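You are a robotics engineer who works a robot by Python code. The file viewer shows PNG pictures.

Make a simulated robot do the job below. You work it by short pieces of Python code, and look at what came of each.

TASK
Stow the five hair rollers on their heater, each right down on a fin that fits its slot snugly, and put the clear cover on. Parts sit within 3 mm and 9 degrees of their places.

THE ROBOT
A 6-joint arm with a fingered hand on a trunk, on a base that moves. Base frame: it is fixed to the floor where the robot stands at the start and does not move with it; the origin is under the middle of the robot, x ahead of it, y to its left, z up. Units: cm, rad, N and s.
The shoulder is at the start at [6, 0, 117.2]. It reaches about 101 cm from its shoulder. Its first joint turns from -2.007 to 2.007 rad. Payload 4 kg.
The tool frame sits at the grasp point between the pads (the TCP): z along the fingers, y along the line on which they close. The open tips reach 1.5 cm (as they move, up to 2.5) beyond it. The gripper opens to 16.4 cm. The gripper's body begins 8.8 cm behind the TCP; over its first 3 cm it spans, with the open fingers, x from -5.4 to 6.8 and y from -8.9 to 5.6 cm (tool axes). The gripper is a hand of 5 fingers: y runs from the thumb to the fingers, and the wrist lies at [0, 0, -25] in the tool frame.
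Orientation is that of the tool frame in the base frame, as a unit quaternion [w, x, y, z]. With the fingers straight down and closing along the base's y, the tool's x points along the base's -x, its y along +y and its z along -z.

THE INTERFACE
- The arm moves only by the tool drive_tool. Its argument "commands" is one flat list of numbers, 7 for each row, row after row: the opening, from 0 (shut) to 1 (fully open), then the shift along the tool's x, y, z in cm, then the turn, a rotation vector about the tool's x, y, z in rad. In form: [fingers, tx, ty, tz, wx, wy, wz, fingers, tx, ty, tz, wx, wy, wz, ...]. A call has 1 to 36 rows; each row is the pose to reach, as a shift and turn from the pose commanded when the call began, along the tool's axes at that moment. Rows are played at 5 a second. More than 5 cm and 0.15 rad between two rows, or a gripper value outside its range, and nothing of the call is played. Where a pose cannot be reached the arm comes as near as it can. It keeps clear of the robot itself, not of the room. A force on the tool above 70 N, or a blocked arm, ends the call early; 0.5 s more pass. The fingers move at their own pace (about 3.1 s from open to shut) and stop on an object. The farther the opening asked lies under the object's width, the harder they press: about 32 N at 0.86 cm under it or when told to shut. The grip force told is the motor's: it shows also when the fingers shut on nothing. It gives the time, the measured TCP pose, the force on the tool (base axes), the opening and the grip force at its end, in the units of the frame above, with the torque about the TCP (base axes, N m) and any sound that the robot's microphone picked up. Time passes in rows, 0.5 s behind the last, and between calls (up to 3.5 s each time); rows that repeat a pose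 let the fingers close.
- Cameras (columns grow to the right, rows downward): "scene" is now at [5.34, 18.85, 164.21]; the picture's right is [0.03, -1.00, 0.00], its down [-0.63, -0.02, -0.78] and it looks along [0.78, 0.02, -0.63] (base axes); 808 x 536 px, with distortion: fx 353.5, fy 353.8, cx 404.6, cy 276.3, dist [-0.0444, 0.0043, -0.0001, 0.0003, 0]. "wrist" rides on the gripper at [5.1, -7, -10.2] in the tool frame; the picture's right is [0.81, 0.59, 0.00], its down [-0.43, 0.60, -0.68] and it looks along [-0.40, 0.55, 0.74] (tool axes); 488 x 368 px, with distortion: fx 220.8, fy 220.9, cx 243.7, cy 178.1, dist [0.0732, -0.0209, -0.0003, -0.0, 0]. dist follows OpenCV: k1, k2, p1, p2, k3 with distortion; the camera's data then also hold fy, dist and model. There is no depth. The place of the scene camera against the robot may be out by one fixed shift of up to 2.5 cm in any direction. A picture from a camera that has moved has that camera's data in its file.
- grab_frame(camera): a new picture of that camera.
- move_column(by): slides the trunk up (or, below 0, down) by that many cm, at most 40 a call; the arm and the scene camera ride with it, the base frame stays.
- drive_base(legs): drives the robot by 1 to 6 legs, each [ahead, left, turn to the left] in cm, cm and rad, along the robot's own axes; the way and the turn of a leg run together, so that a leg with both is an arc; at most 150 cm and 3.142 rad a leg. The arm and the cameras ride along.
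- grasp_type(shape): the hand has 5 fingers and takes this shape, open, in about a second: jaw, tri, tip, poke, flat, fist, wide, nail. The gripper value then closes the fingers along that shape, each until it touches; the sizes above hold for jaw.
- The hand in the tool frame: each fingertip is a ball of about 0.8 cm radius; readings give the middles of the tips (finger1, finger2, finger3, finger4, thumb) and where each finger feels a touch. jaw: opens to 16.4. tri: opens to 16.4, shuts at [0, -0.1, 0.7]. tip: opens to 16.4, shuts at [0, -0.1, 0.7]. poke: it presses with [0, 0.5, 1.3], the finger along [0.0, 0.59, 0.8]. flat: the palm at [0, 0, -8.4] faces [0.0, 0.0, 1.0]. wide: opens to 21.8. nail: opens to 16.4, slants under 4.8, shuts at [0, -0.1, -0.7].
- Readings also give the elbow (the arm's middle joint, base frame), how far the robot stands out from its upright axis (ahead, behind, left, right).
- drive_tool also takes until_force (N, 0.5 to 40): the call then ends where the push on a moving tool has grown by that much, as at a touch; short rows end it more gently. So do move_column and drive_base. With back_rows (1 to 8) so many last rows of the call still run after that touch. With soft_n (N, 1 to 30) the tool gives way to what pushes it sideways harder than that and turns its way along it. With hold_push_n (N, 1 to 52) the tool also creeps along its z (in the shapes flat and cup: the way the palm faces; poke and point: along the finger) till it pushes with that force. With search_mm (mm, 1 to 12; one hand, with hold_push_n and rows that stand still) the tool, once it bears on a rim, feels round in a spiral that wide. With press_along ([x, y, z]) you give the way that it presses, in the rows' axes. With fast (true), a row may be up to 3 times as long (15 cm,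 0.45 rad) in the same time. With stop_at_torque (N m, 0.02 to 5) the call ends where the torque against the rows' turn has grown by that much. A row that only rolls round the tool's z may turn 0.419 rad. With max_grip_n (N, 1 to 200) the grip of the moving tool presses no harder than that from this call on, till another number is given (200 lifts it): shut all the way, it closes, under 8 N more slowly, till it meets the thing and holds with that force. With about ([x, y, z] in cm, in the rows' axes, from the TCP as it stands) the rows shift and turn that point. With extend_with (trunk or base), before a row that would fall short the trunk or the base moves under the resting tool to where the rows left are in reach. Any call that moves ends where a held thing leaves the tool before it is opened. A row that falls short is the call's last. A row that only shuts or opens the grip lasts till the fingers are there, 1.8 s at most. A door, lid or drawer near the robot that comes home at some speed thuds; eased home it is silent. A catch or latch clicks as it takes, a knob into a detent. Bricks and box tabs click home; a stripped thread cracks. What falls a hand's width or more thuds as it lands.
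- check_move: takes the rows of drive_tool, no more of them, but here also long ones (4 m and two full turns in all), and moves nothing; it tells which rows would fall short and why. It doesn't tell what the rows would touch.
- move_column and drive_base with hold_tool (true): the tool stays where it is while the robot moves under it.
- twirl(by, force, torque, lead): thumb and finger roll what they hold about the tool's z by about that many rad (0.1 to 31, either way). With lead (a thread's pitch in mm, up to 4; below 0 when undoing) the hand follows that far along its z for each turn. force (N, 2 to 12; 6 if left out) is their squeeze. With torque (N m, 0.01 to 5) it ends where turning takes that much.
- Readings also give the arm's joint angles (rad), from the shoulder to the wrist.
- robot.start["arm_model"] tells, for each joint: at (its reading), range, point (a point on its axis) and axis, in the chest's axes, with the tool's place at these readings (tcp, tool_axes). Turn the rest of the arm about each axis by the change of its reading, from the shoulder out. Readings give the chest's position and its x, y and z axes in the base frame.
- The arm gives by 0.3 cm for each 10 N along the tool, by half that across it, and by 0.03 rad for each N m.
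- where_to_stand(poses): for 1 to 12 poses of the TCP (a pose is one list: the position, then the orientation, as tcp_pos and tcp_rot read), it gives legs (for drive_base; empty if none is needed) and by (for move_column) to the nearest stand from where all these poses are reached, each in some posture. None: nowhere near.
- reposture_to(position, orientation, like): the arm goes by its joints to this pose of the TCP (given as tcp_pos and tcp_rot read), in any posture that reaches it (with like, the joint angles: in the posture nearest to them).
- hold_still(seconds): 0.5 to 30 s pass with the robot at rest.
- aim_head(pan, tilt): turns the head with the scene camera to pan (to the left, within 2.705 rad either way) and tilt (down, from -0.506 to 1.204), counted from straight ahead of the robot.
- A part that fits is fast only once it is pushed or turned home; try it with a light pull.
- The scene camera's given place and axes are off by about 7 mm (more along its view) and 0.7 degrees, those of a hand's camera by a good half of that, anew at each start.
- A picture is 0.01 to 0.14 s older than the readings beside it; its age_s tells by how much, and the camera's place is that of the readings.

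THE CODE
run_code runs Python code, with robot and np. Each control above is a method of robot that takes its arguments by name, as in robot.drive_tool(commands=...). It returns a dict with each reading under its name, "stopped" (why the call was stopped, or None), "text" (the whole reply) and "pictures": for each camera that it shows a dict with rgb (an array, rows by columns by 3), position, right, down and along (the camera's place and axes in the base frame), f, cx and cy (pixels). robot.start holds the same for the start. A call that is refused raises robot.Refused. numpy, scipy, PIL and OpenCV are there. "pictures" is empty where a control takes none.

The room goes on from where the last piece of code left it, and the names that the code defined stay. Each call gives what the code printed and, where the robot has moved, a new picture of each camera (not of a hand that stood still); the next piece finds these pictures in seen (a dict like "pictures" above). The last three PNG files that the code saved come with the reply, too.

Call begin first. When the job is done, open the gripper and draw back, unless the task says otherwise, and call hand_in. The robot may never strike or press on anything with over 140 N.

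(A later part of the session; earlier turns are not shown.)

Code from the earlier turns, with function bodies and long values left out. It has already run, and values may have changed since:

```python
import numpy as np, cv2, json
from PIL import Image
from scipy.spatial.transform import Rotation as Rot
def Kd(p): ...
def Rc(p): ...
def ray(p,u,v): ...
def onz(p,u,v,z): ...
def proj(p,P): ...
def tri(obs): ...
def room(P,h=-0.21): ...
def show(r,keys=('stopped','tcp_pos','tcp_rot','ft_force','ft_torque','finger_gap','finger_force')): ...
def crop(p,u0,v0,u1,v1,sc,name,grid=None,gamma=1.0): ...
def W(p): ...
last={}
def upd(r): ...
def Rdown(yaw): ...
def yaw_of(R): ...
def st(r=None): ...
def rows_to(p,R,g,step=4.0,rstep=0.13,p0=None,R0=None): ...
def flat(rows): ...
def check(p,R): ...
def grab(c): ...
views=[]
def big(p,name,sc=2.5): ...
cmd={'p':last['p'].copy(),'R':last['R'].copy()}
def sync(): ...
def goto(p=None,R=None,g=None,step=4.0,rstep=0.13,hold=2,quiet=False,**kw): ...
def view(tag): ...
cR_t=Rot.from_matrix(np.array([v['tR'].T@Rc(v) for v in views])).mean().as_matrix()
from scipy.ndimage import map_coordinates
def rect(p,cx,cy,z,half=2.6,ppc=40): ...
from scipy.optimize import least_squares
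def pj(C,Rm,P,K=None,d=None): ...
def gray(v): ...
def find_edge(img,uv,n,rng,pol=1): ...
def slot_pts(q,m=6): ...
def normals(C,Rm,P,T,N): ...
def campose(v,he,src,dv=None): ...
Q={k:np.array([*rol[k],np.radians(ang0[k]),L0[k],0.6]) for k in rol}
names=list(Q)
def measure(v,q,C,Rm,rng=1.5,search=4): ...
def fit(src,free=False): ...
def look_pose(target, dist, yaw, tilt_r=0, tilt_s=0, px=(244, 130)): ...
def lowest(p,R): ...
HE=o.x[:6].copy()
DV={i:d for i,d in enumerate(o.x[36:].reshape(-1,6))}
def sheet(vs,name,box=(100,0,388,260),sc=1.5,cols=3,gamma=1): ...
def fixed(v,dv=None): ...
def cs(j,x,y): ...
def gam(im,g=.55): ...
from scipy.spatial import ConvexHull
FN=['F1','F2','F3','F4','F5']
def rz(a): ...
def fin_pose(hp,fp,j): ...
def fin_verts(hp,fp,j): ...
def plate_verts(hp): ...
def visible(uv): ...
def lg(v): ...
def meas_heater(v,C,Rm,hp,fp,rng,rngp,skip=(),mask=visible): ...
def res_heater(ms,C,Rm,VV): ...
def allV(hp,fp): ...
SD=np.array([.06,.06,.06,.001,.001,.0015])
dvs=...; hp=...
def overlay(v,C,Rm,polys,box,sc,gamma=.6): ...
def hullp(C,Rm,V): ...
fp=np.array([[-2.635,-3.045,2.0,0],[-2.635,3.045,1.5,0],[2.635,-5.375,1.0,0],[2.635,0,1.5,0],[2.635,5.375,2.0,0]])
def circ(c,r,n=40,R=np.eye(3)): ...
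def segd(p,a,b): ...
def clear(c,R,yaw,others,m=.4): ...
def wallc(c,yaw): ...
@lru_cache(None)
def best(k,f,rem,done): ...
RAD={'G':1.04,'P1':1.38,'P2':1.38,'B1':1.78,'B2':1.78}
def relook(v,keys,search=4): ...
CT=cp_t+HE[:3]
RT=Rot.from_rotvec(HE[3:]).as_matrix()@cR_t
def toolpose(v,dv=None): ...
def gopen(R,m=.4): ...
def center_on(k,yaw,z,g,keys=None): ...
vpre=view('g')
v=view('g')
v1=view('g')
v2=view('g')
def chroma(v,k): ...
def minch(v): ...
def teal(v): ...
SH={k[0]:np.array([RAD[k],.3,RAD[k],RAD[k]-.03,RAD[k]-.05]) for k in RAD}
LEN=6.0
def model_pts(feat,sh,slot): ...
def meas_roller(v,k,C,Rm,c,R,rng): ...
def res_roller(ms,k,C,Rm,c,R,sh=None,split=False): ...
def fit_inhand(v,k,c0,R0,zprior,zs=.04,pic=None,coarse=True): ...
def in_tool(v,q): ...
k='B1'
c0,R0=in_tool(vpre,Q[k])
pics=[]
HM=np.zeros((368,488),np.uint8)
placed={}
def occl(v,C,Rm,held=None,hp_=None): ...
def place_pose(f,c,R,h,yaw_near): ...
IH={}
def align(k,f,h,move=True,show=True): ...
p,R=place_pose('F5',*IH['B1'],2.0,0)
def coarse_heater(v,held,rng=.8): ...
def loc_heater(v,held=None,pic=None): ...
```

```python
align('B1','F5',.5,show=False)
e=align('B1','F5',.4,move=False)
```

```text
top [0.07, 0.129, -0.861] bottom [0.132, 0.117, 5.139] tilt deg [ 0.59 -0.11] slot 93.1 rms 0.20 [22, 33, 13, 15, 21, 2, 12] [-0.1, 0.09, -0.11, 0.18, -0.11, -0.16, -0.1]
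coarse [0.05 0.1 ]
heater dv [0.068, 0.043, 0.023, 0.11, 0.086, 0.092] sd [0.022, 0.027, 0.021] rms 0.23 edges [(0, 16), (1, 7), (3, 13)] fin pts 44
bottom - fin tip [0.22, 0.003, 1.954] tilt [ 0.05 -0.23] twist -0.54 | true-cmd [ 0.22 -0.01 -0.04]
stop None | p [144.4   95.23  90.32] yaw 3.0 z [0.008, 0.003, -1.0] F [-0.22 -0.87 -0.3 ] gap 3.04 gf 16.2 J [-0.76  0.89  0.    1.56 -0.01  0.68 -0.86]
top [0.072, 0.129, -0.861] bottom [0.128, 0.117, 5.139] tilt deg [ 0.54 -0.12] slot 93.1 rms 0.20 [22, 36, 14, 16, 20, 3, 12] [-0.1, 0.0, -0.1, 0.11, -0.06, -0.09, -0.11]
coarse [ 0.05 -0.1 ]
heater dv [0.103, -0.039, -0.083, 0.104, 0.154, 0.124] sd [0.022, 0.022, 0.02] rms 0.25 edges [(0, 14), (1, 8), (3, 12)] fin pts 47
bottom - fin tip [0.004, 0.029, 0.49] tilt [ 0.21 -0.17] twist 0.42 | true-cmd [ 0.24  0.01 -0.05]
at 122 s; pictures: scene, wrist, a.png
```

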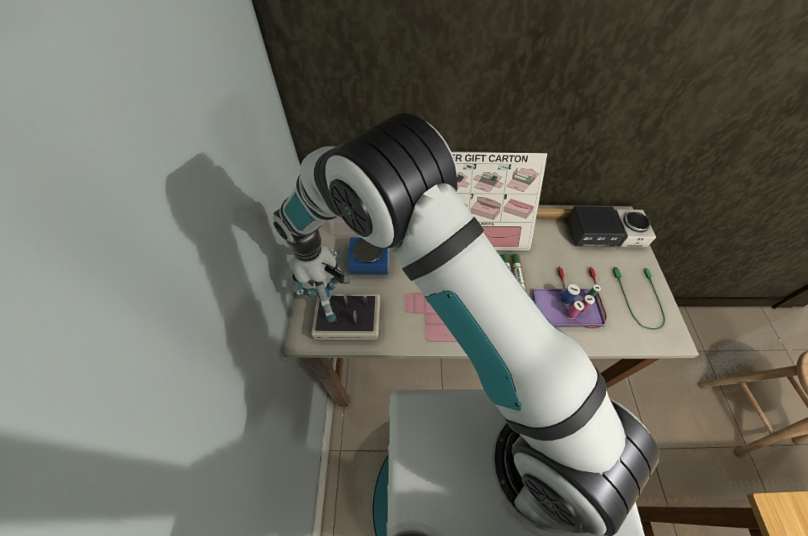

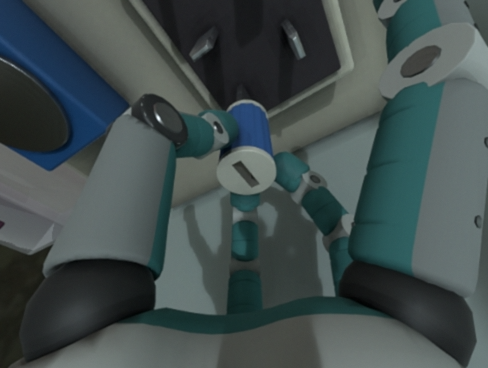

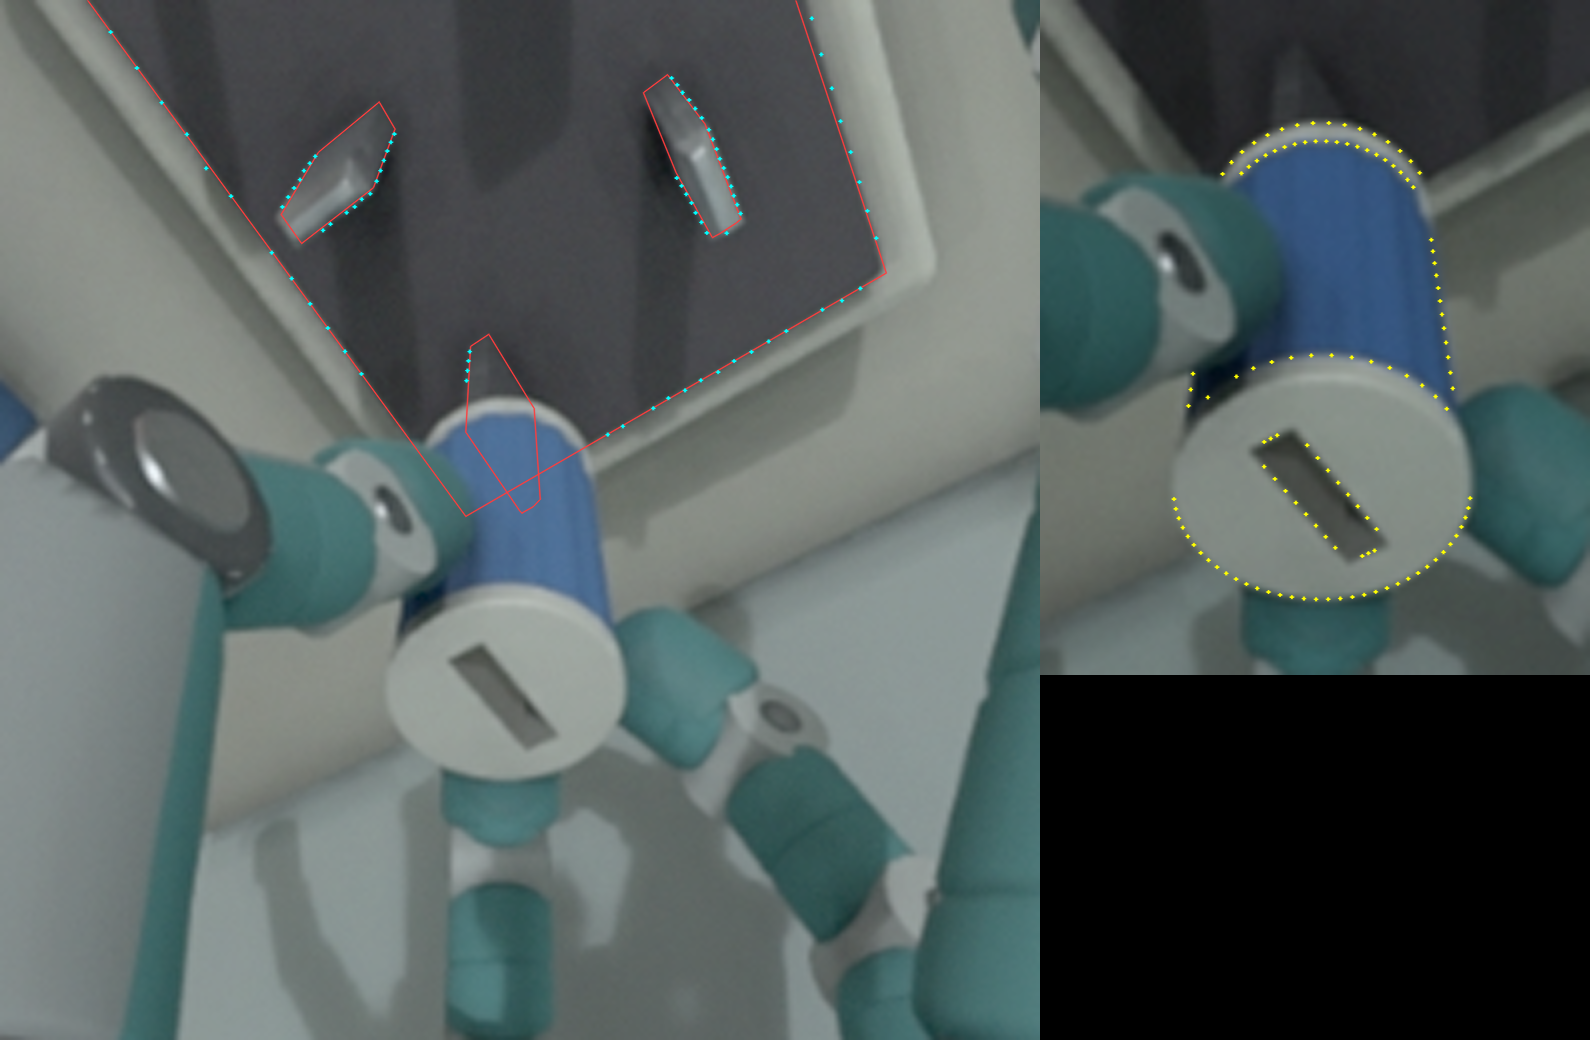

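```python
r=goto(cmd['p']+[0,0,-1.6],step=.15,hold=2,until_force=4); print(r.get('mean force'))
e=align('B1','F5',.4,move=False)
```

```text
stop None | p [144.41  95.5   88.87] yaw 3.0 z [0.008, -0.001, -1.0] F [-0.86 -3.15  0.7 ] gap 3.04 gf 15.9 J [-0.77  0.93  0.    1.54 -0.01  0.67 -0.85]
[-0.81, -2.98, -0.04]
top [0.057, 0.177, -0.87] bottom [0.18, -0.057, 5.125] tilt deg [ 1.18 -2.23] slot 93.4 rms 0.21 [22, 35, 15, 16, 21, 3, 13] [-0.08, 0.09, -0.11, 0.1, -0.1, 0.19, -0.0]
coarse [-0.05  0.05]
heater dv [0.002, 0.051, -0.061, 0.184, 0.208, 0.187] sd [0.02, 0.021, 0.018] rms 0.27 edges [(0, 13), (1, 8), (3, 10)] fin pts 49
bottom - fin tip [-0.058, -0.074, -0.966] tilt [0.78 2.22] twist 0.10 | true-cmd [0.23 0.1  0.08]
at 125 s; pictures: scene, wrist, a.png
```

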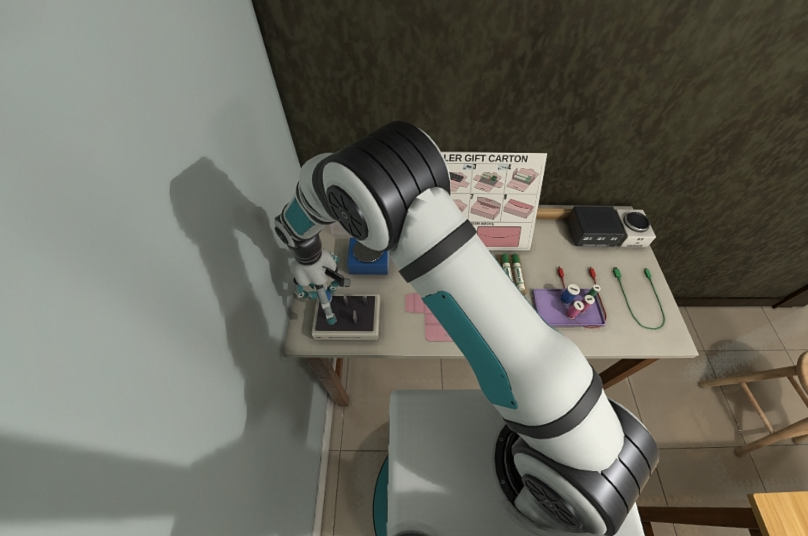

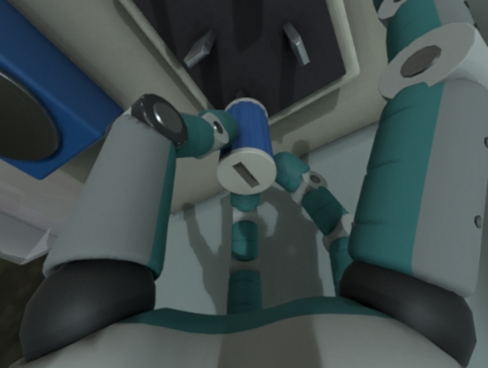

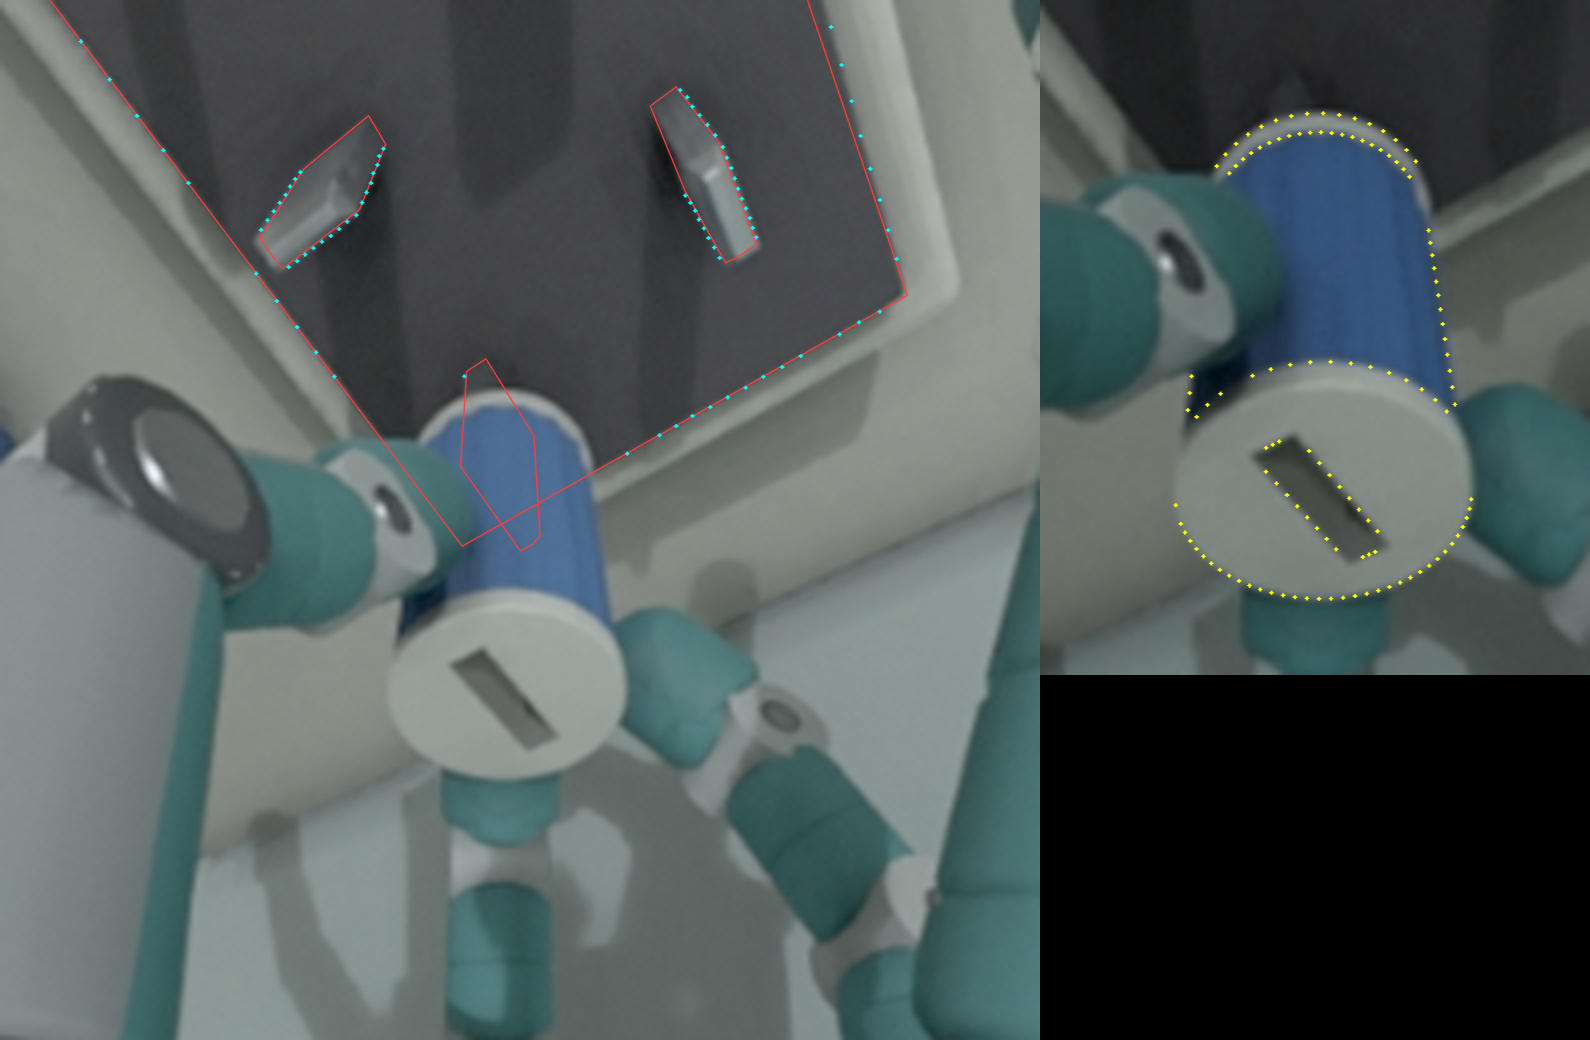

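```python
r=goto(cmd['p']+[-.07,-.18,0],hold=3); print(r.get('mean force'))
e=align('B1','F5',.4,move=False,show=False)
r=goto(cmd['p']+[0,0,-2],step=.25,hold=3,until_force=5); print(r.get('mean force'))
e=align('B1','F5',.4,move=False)
```

```text
stop None | p [144.46  95.24  88.87] yaw 3.0 z [0.012, 0.002, -1.0] F [-0.32 -0.89 -0.9 ] gap 3.04 gf 16.3 J [-0.76  0.92  0.    1.55 -0.01  0.66 -0.86]
[-0.39, -0.31, -0.31]
top [0.072, 0.136, -0.86] bottom [0.127, 0.097, 5.14] tilt deg [ 0.52 -0.37] slot 93.1 rms 0.17 [22, 36, 15, 15, 20, 3, 12] [-0.11, 0.05, -0.01, 0.0, 0.0, -0.1, -0.05]
coarse [-0.05  0.1 ]
heater dv [-0.0, 0.119, 0.007, -0.015, 0.303, 0.189] sd [0.016, 0.01, 0.015] rms 0.26 edges [(0, 15), (1, 8), (3, 11)] fin pts 48
bottom - fin tip [-0.081, 0.001, -1.062] tilt [0.2  0.29] twist 0.53 | true-cmd [ 0.23  0.2  -0.  ]
stop None | p [144.27  95.26  86.96] yaw 3.0 z [0.012, 0.002, -1.0] F [ 1.12  0.04 -0.3 ] gap 3.04 gf 16.0 J [-0.76  0.96  0.    1.54 -0.01  0.63 -0.85]
[0.74, -0.84, -0.23]
top [0.109, 0.107, -0.874] bottom [-0.012, 0.101, 5.125] tilt deg [-1.15 -0.06] slot 93.6 rms 0.20 [22, 34, 14, 14, 19, 3, 13] [-0.05, 0.1, -0.01, 0.0, -0.0, -0.0, -0.2]
coarse [ 0.05 -0.05]
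heater dv [0.105, 0.072, -0.187, 0.01, 0.254, 0.222] sd [0.011, 0.01, 0.014] rms 0.26 edges [(0, 16), (1, 8), (3, 8)] fin pts 49
bottom - fin tip [-0.003, 0.001, -2.99] tilt [-1.42 -0.18] twist 0.07 | true-cmd [0.17 0.18 0.05]
at 128 s; pictures: scene, wrist, a.png
```

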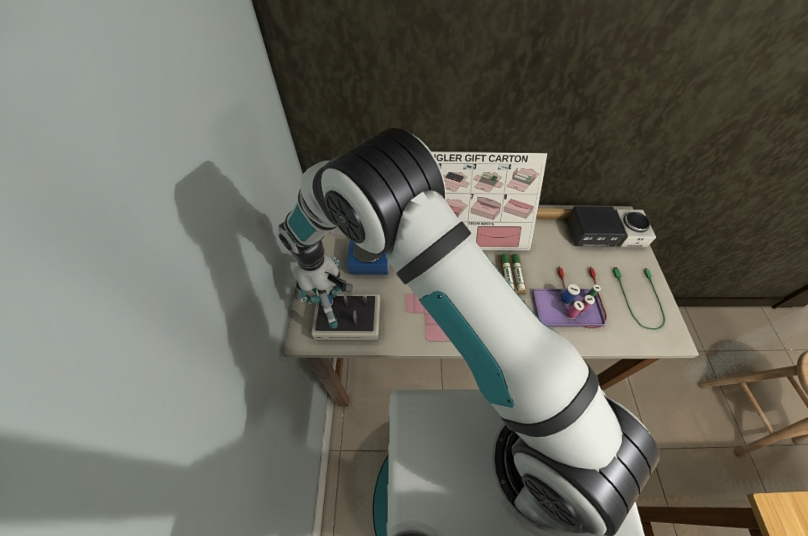

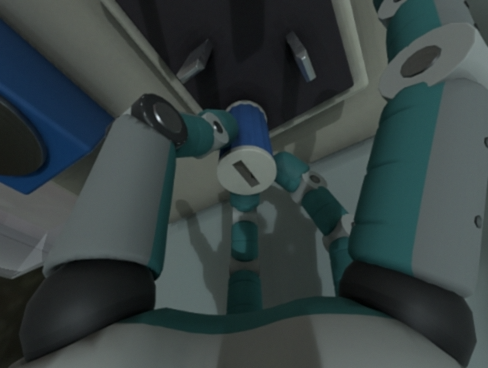

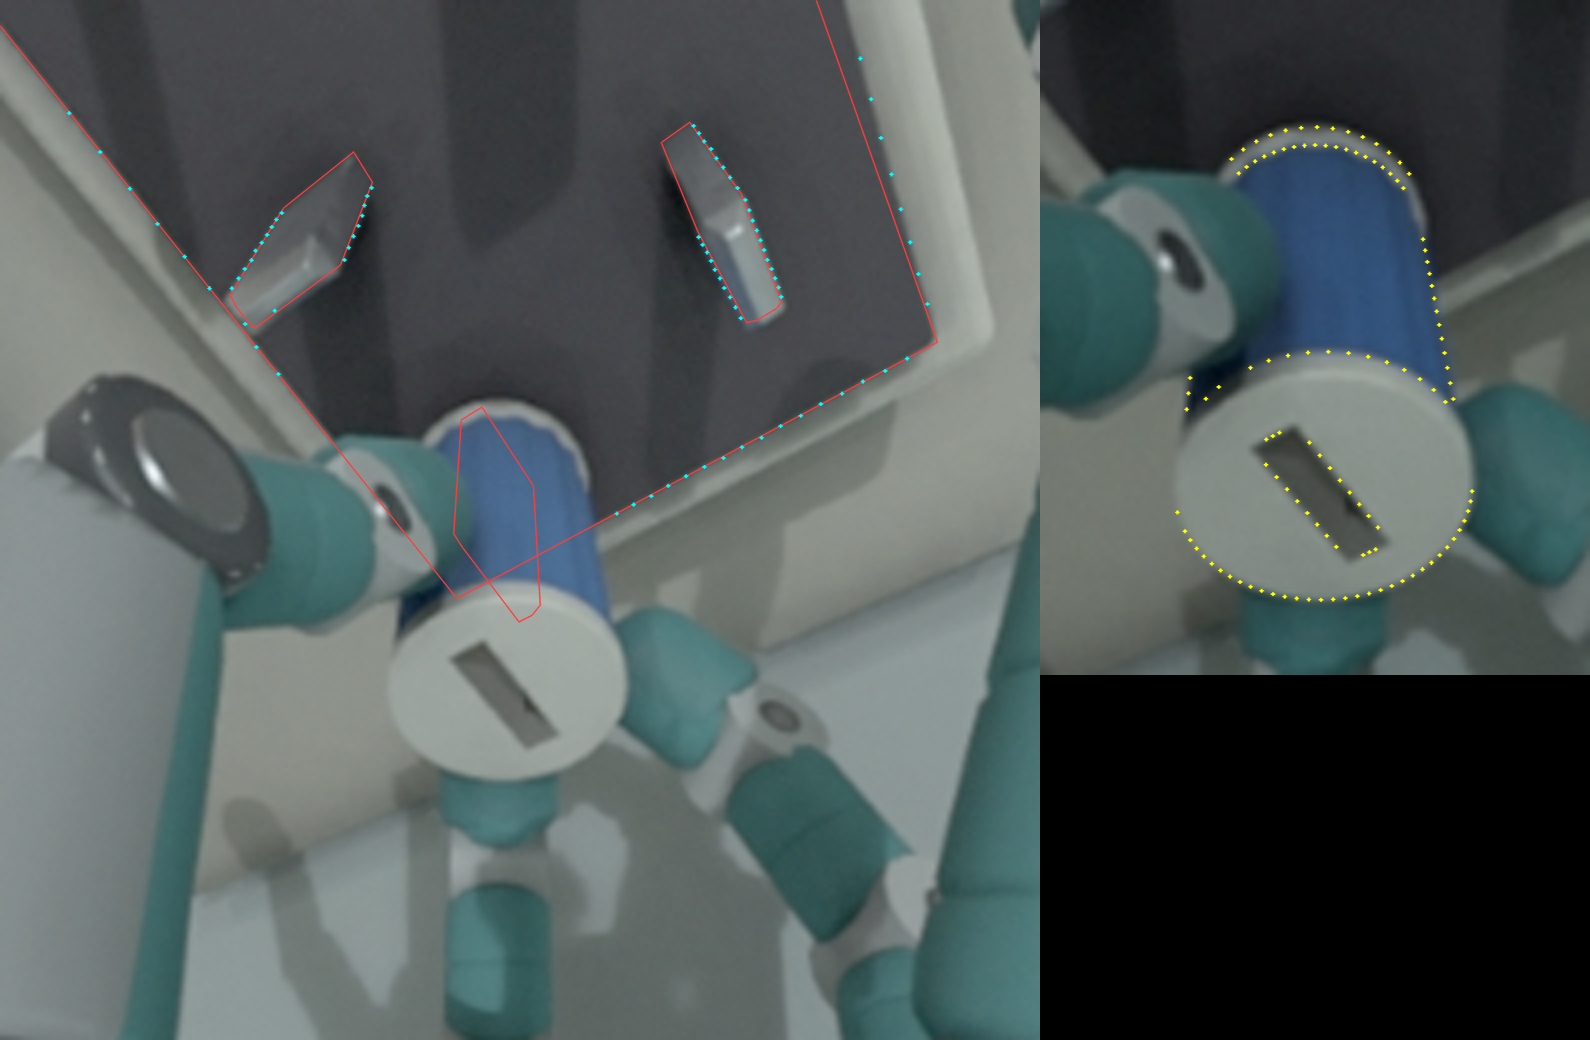

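```python
r=goto(cmd['p']+[.06,-.02,-2.2],step=.15,hold=2,until_force=6); print(r.get('mean force'), r['text'][:200])
e=align('B1','F5',.4,move=False)
```

```text
stop stopped in row 10: the force on the tool changed by as much as was asked; the commanded pose now lies on the row's line, as far along as the tool got | p [144.31  95.23  85.96] yaw 3.0 z [0.01, 0.003, -1.0] F [0.37 0.18 2.5 ] gap 2.97 gf 16.5 J [-0.76  0.99  0.    1.52 -0.01  0.62 -0.86]
None clock: 131.0
tcp_pos: [161.12, 62.73, 85.96]
tcp_rot: [0.005, 0.08, 0.997, 0.001]
ft_force: [0.4, 0.1, 2.5]
ft_torque: [-0.04, 0.0, -0.02]
finger_gap: 2.97
finger_force: 16.5
shape: tip
fingertips: [[
top [0.066, 0.118, -0.865] bottom [0.127, 0.092, 5.135] tilt deg [ 0.59 -0.25] slot 93.1 rms 0.21 [22, 36, 16, 15, 20, 2, 13] [-0.05, 0.1, -0.08, -0.01, 0.08, -0.18, -0.11]
coarse [ 0.1 -0.1]
heater dv [0.133, 0.001, -0.171, 0.005, 0.308, 0.314] sd [0.008, 0.007, 0.013] rms 0.27 edges [(0, 16), (1, 9), (3, 5)] fin pts 57
bottom - fin tip [-0.073, 0.007, -4.094] tilt [0.43 0.13] twist 0.58 | true-cmd [ 0.25  0.11 -0.17]
at 131 s; pictures: scene, wrist, a.png
```

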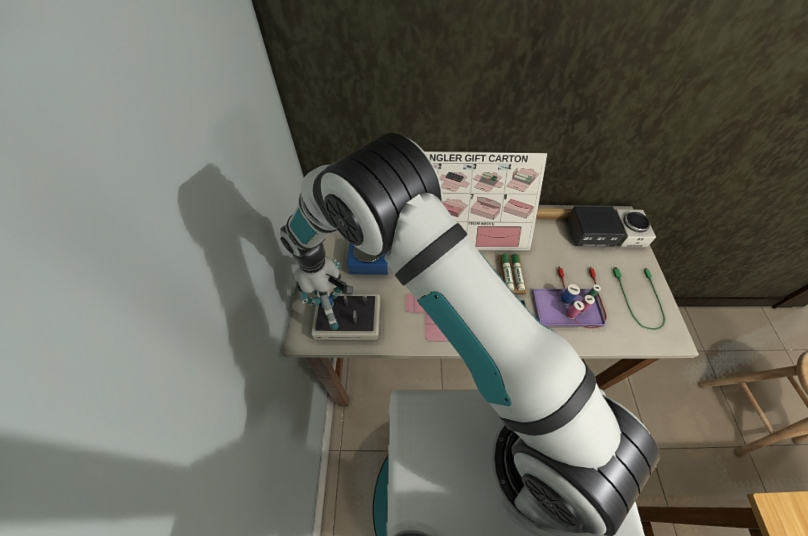

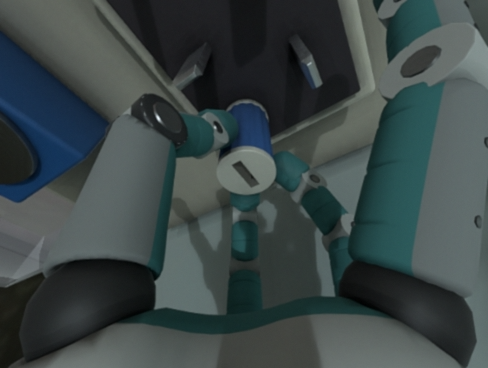

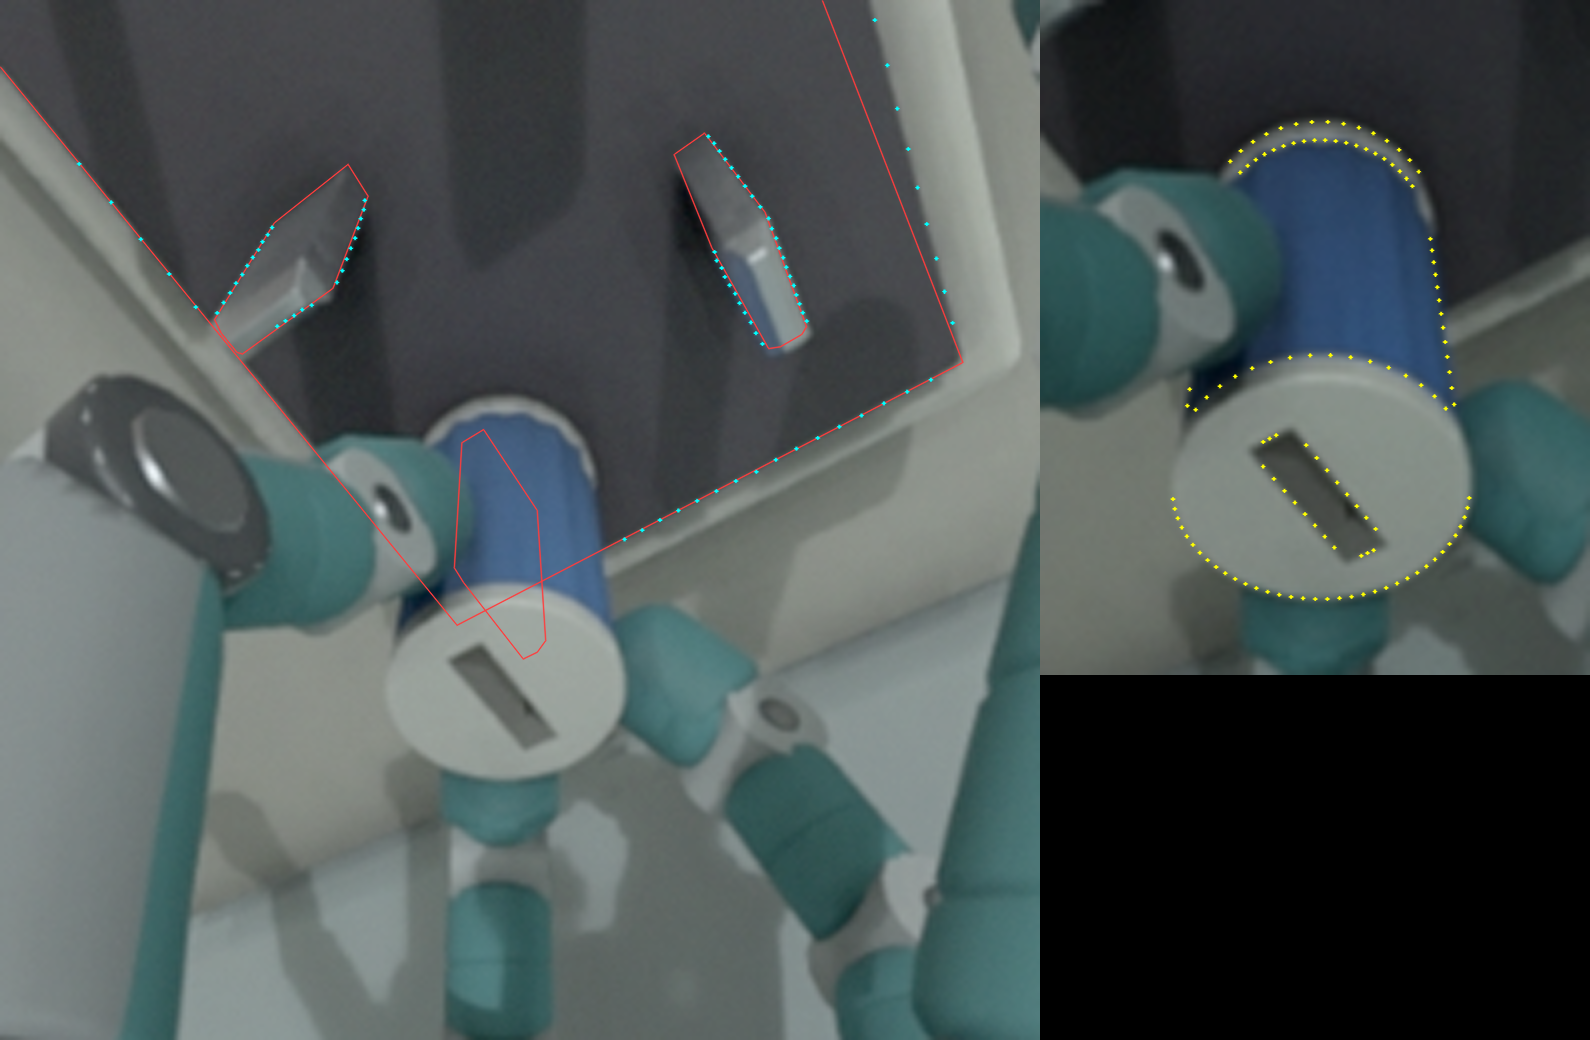

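```python
for i in range(3):
    r=goto(cmd['p']+[0,0,-.15],hold=4); print(r.get('mean force'),r['text'].split('\n')[-2:])
    v=view('p'); c,R=fit_inhand(v,'B1',*IH['B1'],IH['B1'][0][2],zs=1,coarse=False); p,Rt=toolpose(v); print('top z',(p+Rt@c)[2])
    if last['F'][2]>13: break
```

```text
stop None | p [144.32  95.18  85.93] yaw 3.0 z [0.012, 0.004, -1.0] F [ 0.41 -0.01  6.1 ] gap 2.97 gf 15.9 J [-0.76  0.99  0.    1.52 -0.01  0.62 -0.86]
[-0.4, 0.27, 4.35] ['chest axes: [[0.9775, -0.2107, -0.0011], [0.2107, 0.9775, -0.0023], [0.0016, 0.002, 1.0]]', 'head pan, tilt: [0.002, 1.0]']
top [0.065, 0.121, -0.893] bottom [0.131, 0.087, 5.107] tilt deg [ 0.63 -0.32] slot 93.3 rms 0.21 [22, 36, 15, 15, 20, 2, 13] [-0.1, 0.09, -0.12, -0.0, -0.0, 0.14, -0.2]
top z 86.8507339535738
stop None | p [144.25  95.14  85.8 ] yaw 3.0 z [0.012, 0.004, -1.0] F [-0.94  0.1   7.6 ] gap 2.97 gf 16.3 J [-0.76  0.99  0.    1.52 -0.    0.62 -0.86]
[-0.71, -0.25, 7.33] ['chest axes: [[0.9776, -0.2106, -0.0009], [0.2106, 0.9776, -0.0022], [0.0013, 0.002, 1.0]]', 'head pan, tilt: [0.002, 1.0]']
top [0.073, 0.124, -0.916] bottom [0.155, 0.091, 5.083] tilt deg [ 0.78 -0.32] slot 93.1 rms 0.22 [22, 36, 13, 15, 20, 2, 12] [-0.1, 0.1, -0.09, 0.01, 0.07, -0.4, -0.28]
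top z 86.84229624206046
stop None | p [144.27  95.14  85.76] yaw 3.1 z [0.009, 0.005, -1.0] F [-1.36  2.06  9.6 ] gap 3.05 gf 16.0 J [-0.76  0.99  0.    1.52 -0.    0.62 -0.86]
[-1.47, 1.73, 8.97] ['chest axes: [[0.9776, -0.2106, -0.0008], [0.2106, 0.9776, -0.0023], [0.0013, 0.0021, 1.0]]', 'head pan, tilt: [0.002, 1.0]']
top [0.071, 0.112, -0.966] bottom [0.161, 0.075, 5.033] tilt deg [ 0.86 -0.35] slot 93.5 rms 0.23 [22, 36, 15, 15, 20, 3, 12] [-0.05, 0.05, -0.09, -0.0, 0.05, -0.2, -0.35]
top z 86.77181953016452
at 134 s; pictures: scene, wrist
```

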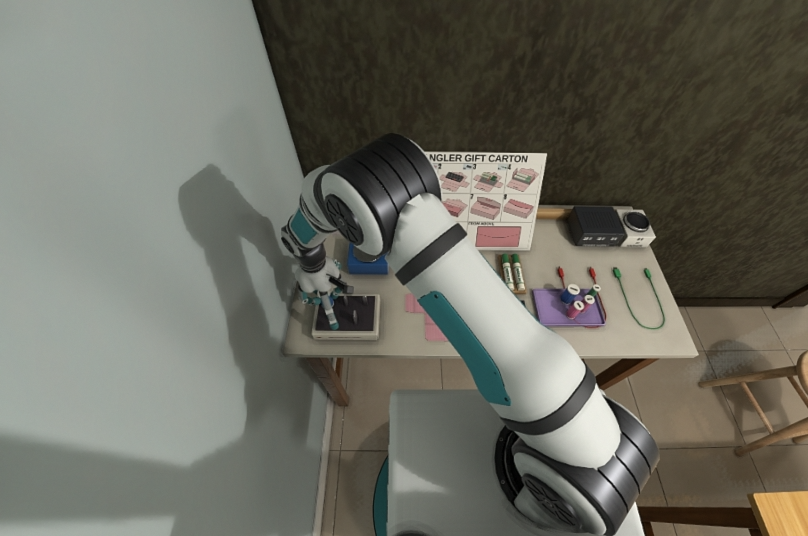

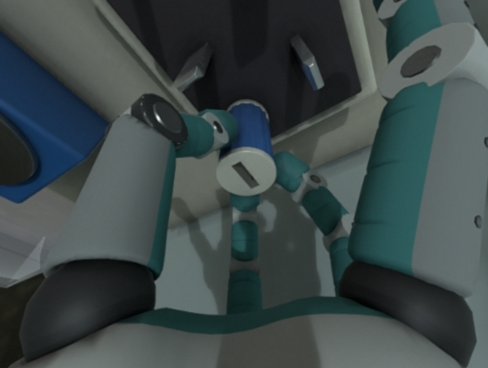

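```python
r=goto(cmd['p']+[0,0,.45],hold=2)
r=goto(g=gopen(RAD['B1'],.5),hold=5); print(r['fingertips'])
r=goto(cmd['p']+[0,0,3],step=1,hold=1,until_force=4)
r=goto([143,90,96],Rdown(0),g=1.0)
placed['F5']='B1'
tg=[144.5,95.4,81.5]; lv=[]
for d,y,tr in [(22,36,-25),(22,-10,-22)]:
    p,R=look_pose(tg,d,y,tr,0,px=(244,150)); print(p,R[:,2],lowest(p,R),check(p,R)[:300])
```

```text
stop None | p [144.27  95.11  85.82] yaw 3.1 z [0.01, 0.003, -1.0] F [0.61 1.46 2.3 ] gap 3.05 gf 15.6 J [-0.76  0.99  0.    1.52 -0.01  0.62 -0.86]
stop None | p [144.45  95.08  85.73] yaw 3.1 z [0.008, 0.003, -1.0] F [-0.5  -0.52  0.  ] gap 4.69 gf 0.2 J [-0.76  0.99  0.    1.52 -0.01  0.62 -0.86]
[[11.05, -3.62, -0.9], [1.83, 2.63, 0.63], [-1.84, 2.45, 0.66], [-11.16, -3.56, -0.97], [-0.01, -3.09, 0.62]]
stop None | p [144.36  95.24  88.88] yaw 3.1 z [0.01, 0.003, -1.0] F [ 0.39  0.08 -1.1 ] gap 4.69 gf 0.0 J [-0.76  0.92  0.    1.55 -0.01  0.66 -0.86]
stop None | p [142.83  89.97  95.51] yaw 0.2 z [-0.001, -0.006, -1.0] F [0.26 0.67 0.2 ] gap 12.07 gf 0.1 J [-0.71  0.7   0.    1.76 -0.01  0.68 -0.86]
[144.59  88.45  86.85] [-0.    0.42 -0.91] 82.23960059481625 every row is in reach
fingertips at the last pose, as now bent (base frame): [[151.4, 48.8, 84.1], [153.5, 60.0, 87.6], [161.7, 63.2, 89.9], [171.3, 56.6, 89.4], [163.4, 49.9, 84.0]]
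[139.77  90.71  87.21] [ 0.27  0.26 -0.93] 82.93112031254385 every row is in reach
fingertips at the last pose, as now bent (base frame): [[144.4, 60.4, 84.9], [154.1, 67.4, 88.0], [162.6, 63.4, 90.1], [164.1, 51.7, 89.6], [153.4, 52.1, 84.4]]
at 141 s; pictures: scene, wrist
```

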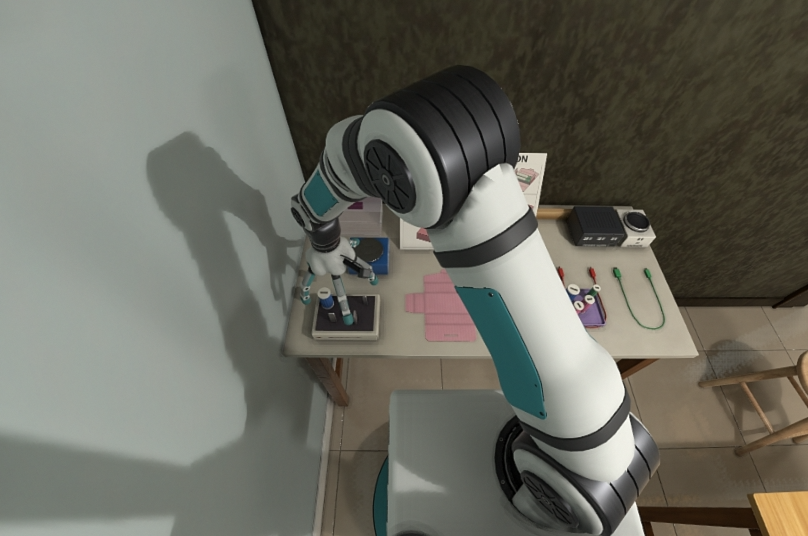

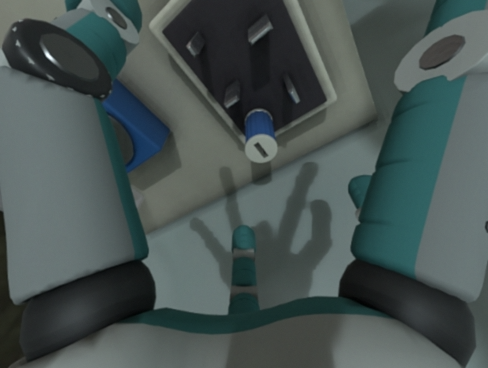

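```python
def tilted(yaw,tr):
    R=Rdown(yaw); return Rot.from_rotvec(np.radians(tr)*(R@cR_t[:,0])).as_matrix()@R
goto([142,70,96],Rdown(36))
R=tilted(36,-20); p=np.array([142,72,85.5]); print(lowest(p,R),check(p,R)[:100])
goto(p,R,hold=3,until_force=6); vl=view('low')
C,Rm=campose(vl,HE,'cam'); fc,_=fin_pose(hp,fp,4)
im1=crop(vl,170,130,320,260,6,None,gamma=.6)
im2=overlay(vl,C,Rm,[circ([*fc[:2],80.17],1.72),circ([*fc[:2],86.7],1.72),plate_verts(hp)],(170,130,320,260),6)
Image.fromarray(np.hstack([im1,im2])).save('a.png')
```

```text
stop None | p [141.98  69.81  96.12] yaw 36.2 z [-0.002, -0.005, -1.0] F [-0.31  0.03 -0.1 ] gap 16.34 gf 0.1 J [-0.36  0.48  0.    2.14 -0.01  0.52 -1.83]
81.45152581911843 every row is in reach
fingertips at the last pose, as now bent (base frame): [[145.3, 33.2, 83.0], [
stop None | p [142.27  71.92  85.57] yaw 37.3 z [-0.008, 0.329, -0.944] F [ 0.55 -0.19 -0.8 ] gap 16.34 gf 0.1 J [-0.22  0.78  0.    2.1   1.08  0.38 -3.02]
at 148 s; pictures: scene, wrist, a.png
```

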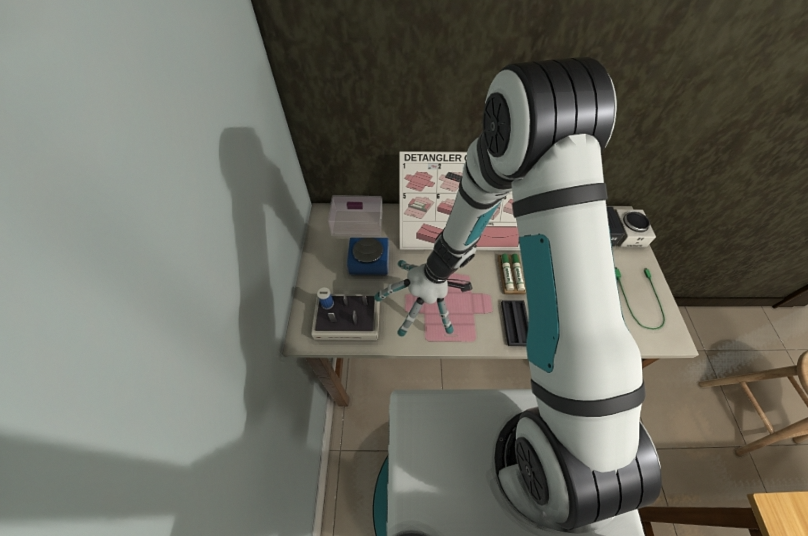

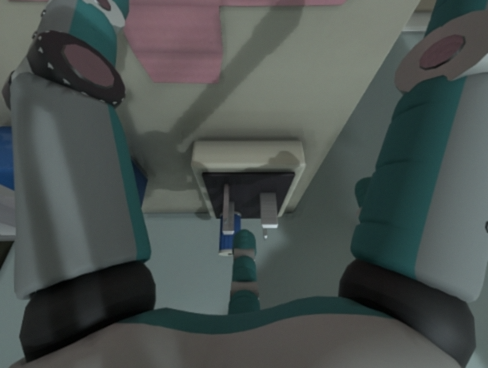

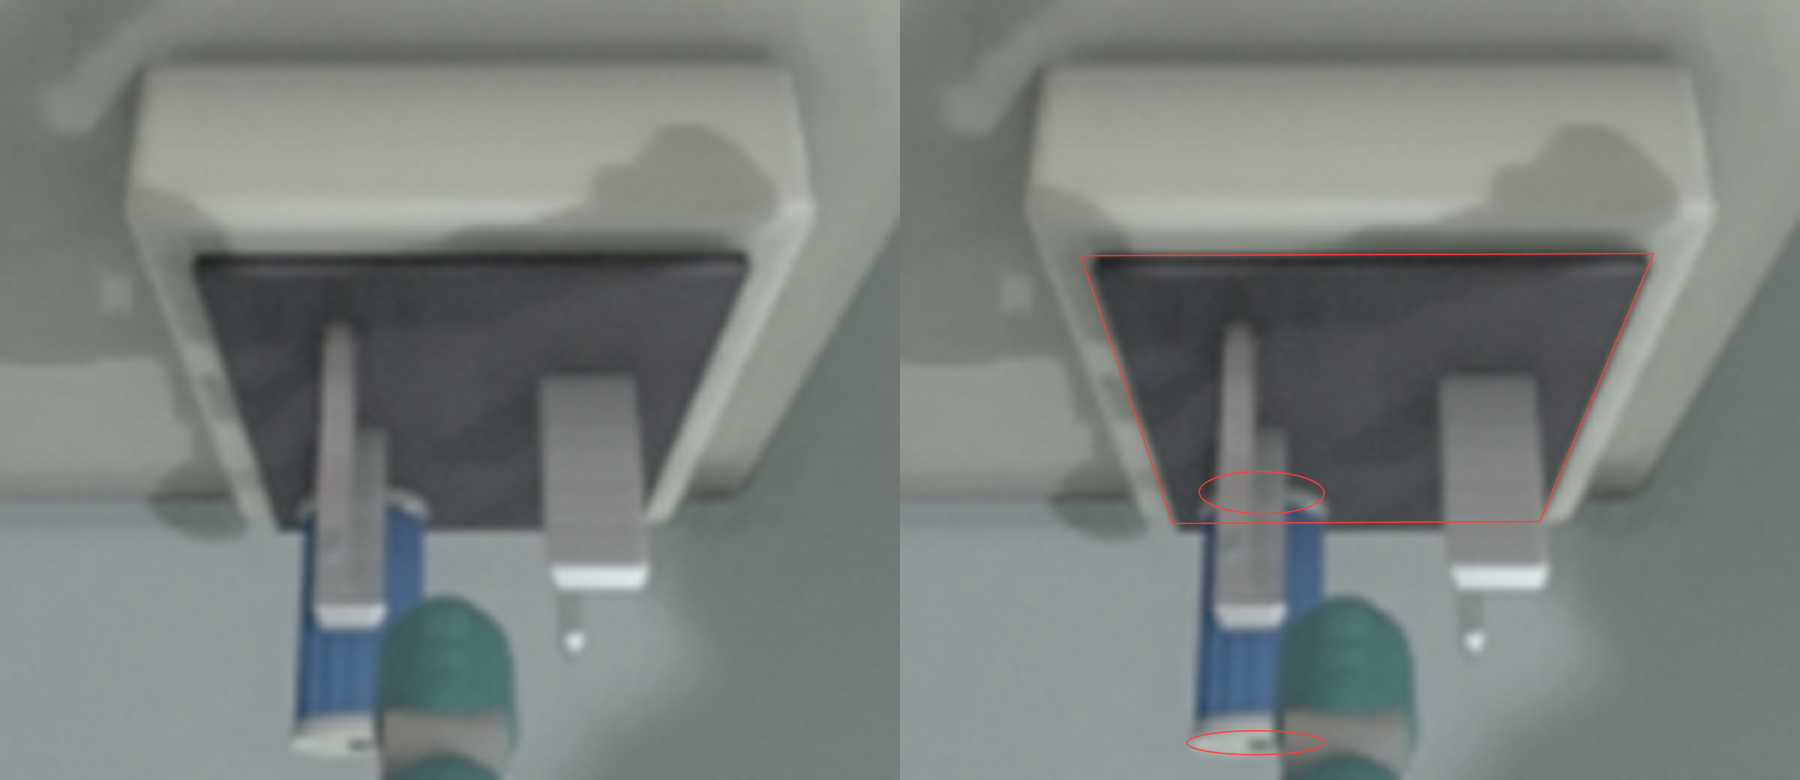

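```python
def plate_verts8(hp):
    V=plate_verts(hp); return np.vstack([V,V-[0,0,hp[10]]])
def allV(hp,fp): return [fin_verts(hp,fp,j) for j in range(5)]+[plate_verts8(hp)]
def meas_heater(v,C,Rm,hp,fp,rng,rngp,skip=(),mask=visible):
    out=[]
    V=plate_verts8(hp); cen=V[:4].mean(0)
    hulls=[cv2.convexHull(pj(C,Rm,fin_verts(hp,fp,j)).astype(np.float32)) for j in range(5)]
    for i in range(4):
        t=np.linspace(.05,.95,30); a,b=i,(i+1)%4; N=(V[a]+V[b])/2-cen
        if N@(C-V[a])>0: a+=4;b+=4
        P=V[a]+t[:,None]*(V[b]-V[a]); T=np.tile(V[b]-V[a],(len(t),1))/10
        uv,n=normals(C,Rm,P,T,np.tile(N/5,(len(t),1)))
        e,g,ok=find_edge(gray(v),uv,n,rngp); ok&=mask(uv)&(g>12)
        ok&=np.array([max(cv2.pointPolygonTest(h,(float(x),float(y)),True) for h in hulls)<-4 for x,y in uv])
        if ok.any(): out.append((-1,a,b,t[ok],e[ok],n[ok]))
    for j in range(5):
        if j in skip: continue
        V=fin_verts(hp,fp,j); U=pj(C,Rm,V); h=ConvexHull(U).vertices
        for a,b in zip(h,np.roll(h,-1)):
            if a<4 and b<4: continue
            Lp=np.linalg.norm(U[a]-U[b])
            if Lp<4: continue
            t=np.linspace(1.5/Lp,1-1.5/Lp,max(2,int(Lp/2.5))); P=V[a]+t[:,None]*(V[b]-V[a]); uv=pj(C,Rm,P)
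            d=(U[b]-U[a])/Lp; n=np.array([d[1],-d[0]]); n*=np.sign(n@(U[a]-U.mean(0))); n=np.tile(n,(len(t),1))
            e,g,ok=find_edge(lg(v),uv,n,rng,0); ok&=mask(uv)&(g>3.5)
            ok&=np.array([max(cv2.pointPolygonTest(hh,(float(x),float(y)),True) for jj,hh in enumerate(hulls) if jj!=j)<-2.5 for x,y in uv])
            if ok.any(): out.append((j,a,b,t[ok],e[ok],n[ok]))
    return out
hv=[v for v in views if v['tag']=='h']+[vl]
hp_old=hp.copy()
hp1=np.array([141.846,90.074,80.55,-.006,5.2,7.7,84.95,.49,.4,.13,.5]); hp=hp1.copy()
dvs=np.vstack([dvs,np.zeros(6)])[:len(hv)]
def mkfp(y): return np.array([[-y[0],-y[1],2+y[3],0],[-y[0],y[1],1.5+y[3],0],[y[0],-y[2],1+y[3],0],[y[0],0,1.5+y[3],0],[y[0],y[2],2+y[3],0]])
y=np.array([2.635,3.045,5.375,0])
def lowmask(uv): return (uv[:,1]>100)&(uv[:,1]<250)&(uv[:,0]>160)&(uv[:,0]<330)&~((uv[:,0]<260)&(uv[:,1]>205))
for it,(rg,rp) in enumerate([(1.5,2),(1.3,1.5),(1.0,1.2),(1,1)]):
    M=[meas_heater(v,*campose(v,HE,'cam',dvs[i]),hp,mkfp(y),rg,rp,mask=lowmask if v is vl else visible) for i,v in enumerate(hv)]
    def res(x):
        h,f,d=x[:11],mkfp(x[11:15]),x[15:].reshape(-1,6); VV=allV(h,f)
        return np.concatenate([res_heater(M[i],*campose(v,HE,'cam',d[i]),VV) for i,v in enumerate(hv)]+[(d/SD).ravel()*.5,(h-hp1)/[1,1,1,.1,1,1,1,.2,.01,.01,.3]*.5])
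    o=least_squares(res,np.r_[hp,y,dvs.ravel()],loss='soft_l1',f_scale=.3,x_scale='jac')
    hp,y,dvs=o.x[:11],o.x[11:15],o.x[15:].reshape(-1,6)
    print(np.std(o.fun),len(o.fun),np.round(hp,3).tolist(),np.round(y,3).tolist())
fp=mkfp(y); print(dvs*[1,1,1,57,57,57])
def dens(V,n=12): return np.vstack([a+np.linspace(0,1,n,endpoint=False)[:,None]*(b-a) for a,b in zip(V,np.roll(V,-1,0))])
C,Rm=campose(vl,HE,'cam',dvs[-1]); VV=allV(hp,fp); fc,_=fin_pose(hp,fp,4)
Image.fromarray(overlay(vl,C,Rm,[circ([*fc[:2],hp[2]],1.72),circ([*fc[:2],hp[2]+6.05],1.72),dens(VV[5][:4]),dens(VV[5][4:])]+[hullp(C,Rm,V) for V in VV[:4]],(170,130,320,260),8)).save('a.png')
```

```text
0.3174896569447056 1654 [141.814, 90.083, 80.328, -0.006, 5.316, 7.837, 85.084, 0.524, 0.398, 0.128, 0.244] [2.621, 3.027, 5.341, 0.027]
0.24820868566726015 1834 [141.814, 90.083, 80.322, -0.006, 5.319, 7.838, 85.094, 0.523, 0.399, 0.13, 0.241] [2.621, 3.026, 5.341, 0.029]
0.22171226366215757 1826 [141.815, 90.084, 80.325, -0.006, 5.317, 7.836, 85.097, 0.524, 0.399, 0.13, 0.246] [2.621, 3.025, 5.34, 0.028]
0.22103066883160277 1829 [141.817, 90.083, 80.319, -0.006, 5.319, 7.839, 85.093, 0.524, 0.399, 0.13, 0.238] [2.621, 3.026, 5.341, 0.029]
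[[-0.11 -0.14 -0.03 -0.    0.01  0.03]
 [-0.04  0.12  0.01 -0.04 -0.   -0.02]
 [ 0.05  0.1  -0.06  0.01  0.03  0.08]
 [-0.05  0.08  0.05  0.03  0.   -0.01]
 [ 0.03 -0.06 -0.04 -0.02  0.   -0.01]
 [ 0.05  0.13  0.02  0.02  0.03  0.01]
 [-0.02  0.01 -0.   -0.01 -0.   -0.04]
 [ 0.01 -0.14  0.01  0.    0.02 -0.04]
 [-0.   -0.03 -0.   -0.02  0.04  0.  ]
 [ 0.05 -0.02  0.02  0.   -0.01  0.  ]]
at 148 s; pictures: a.png
```

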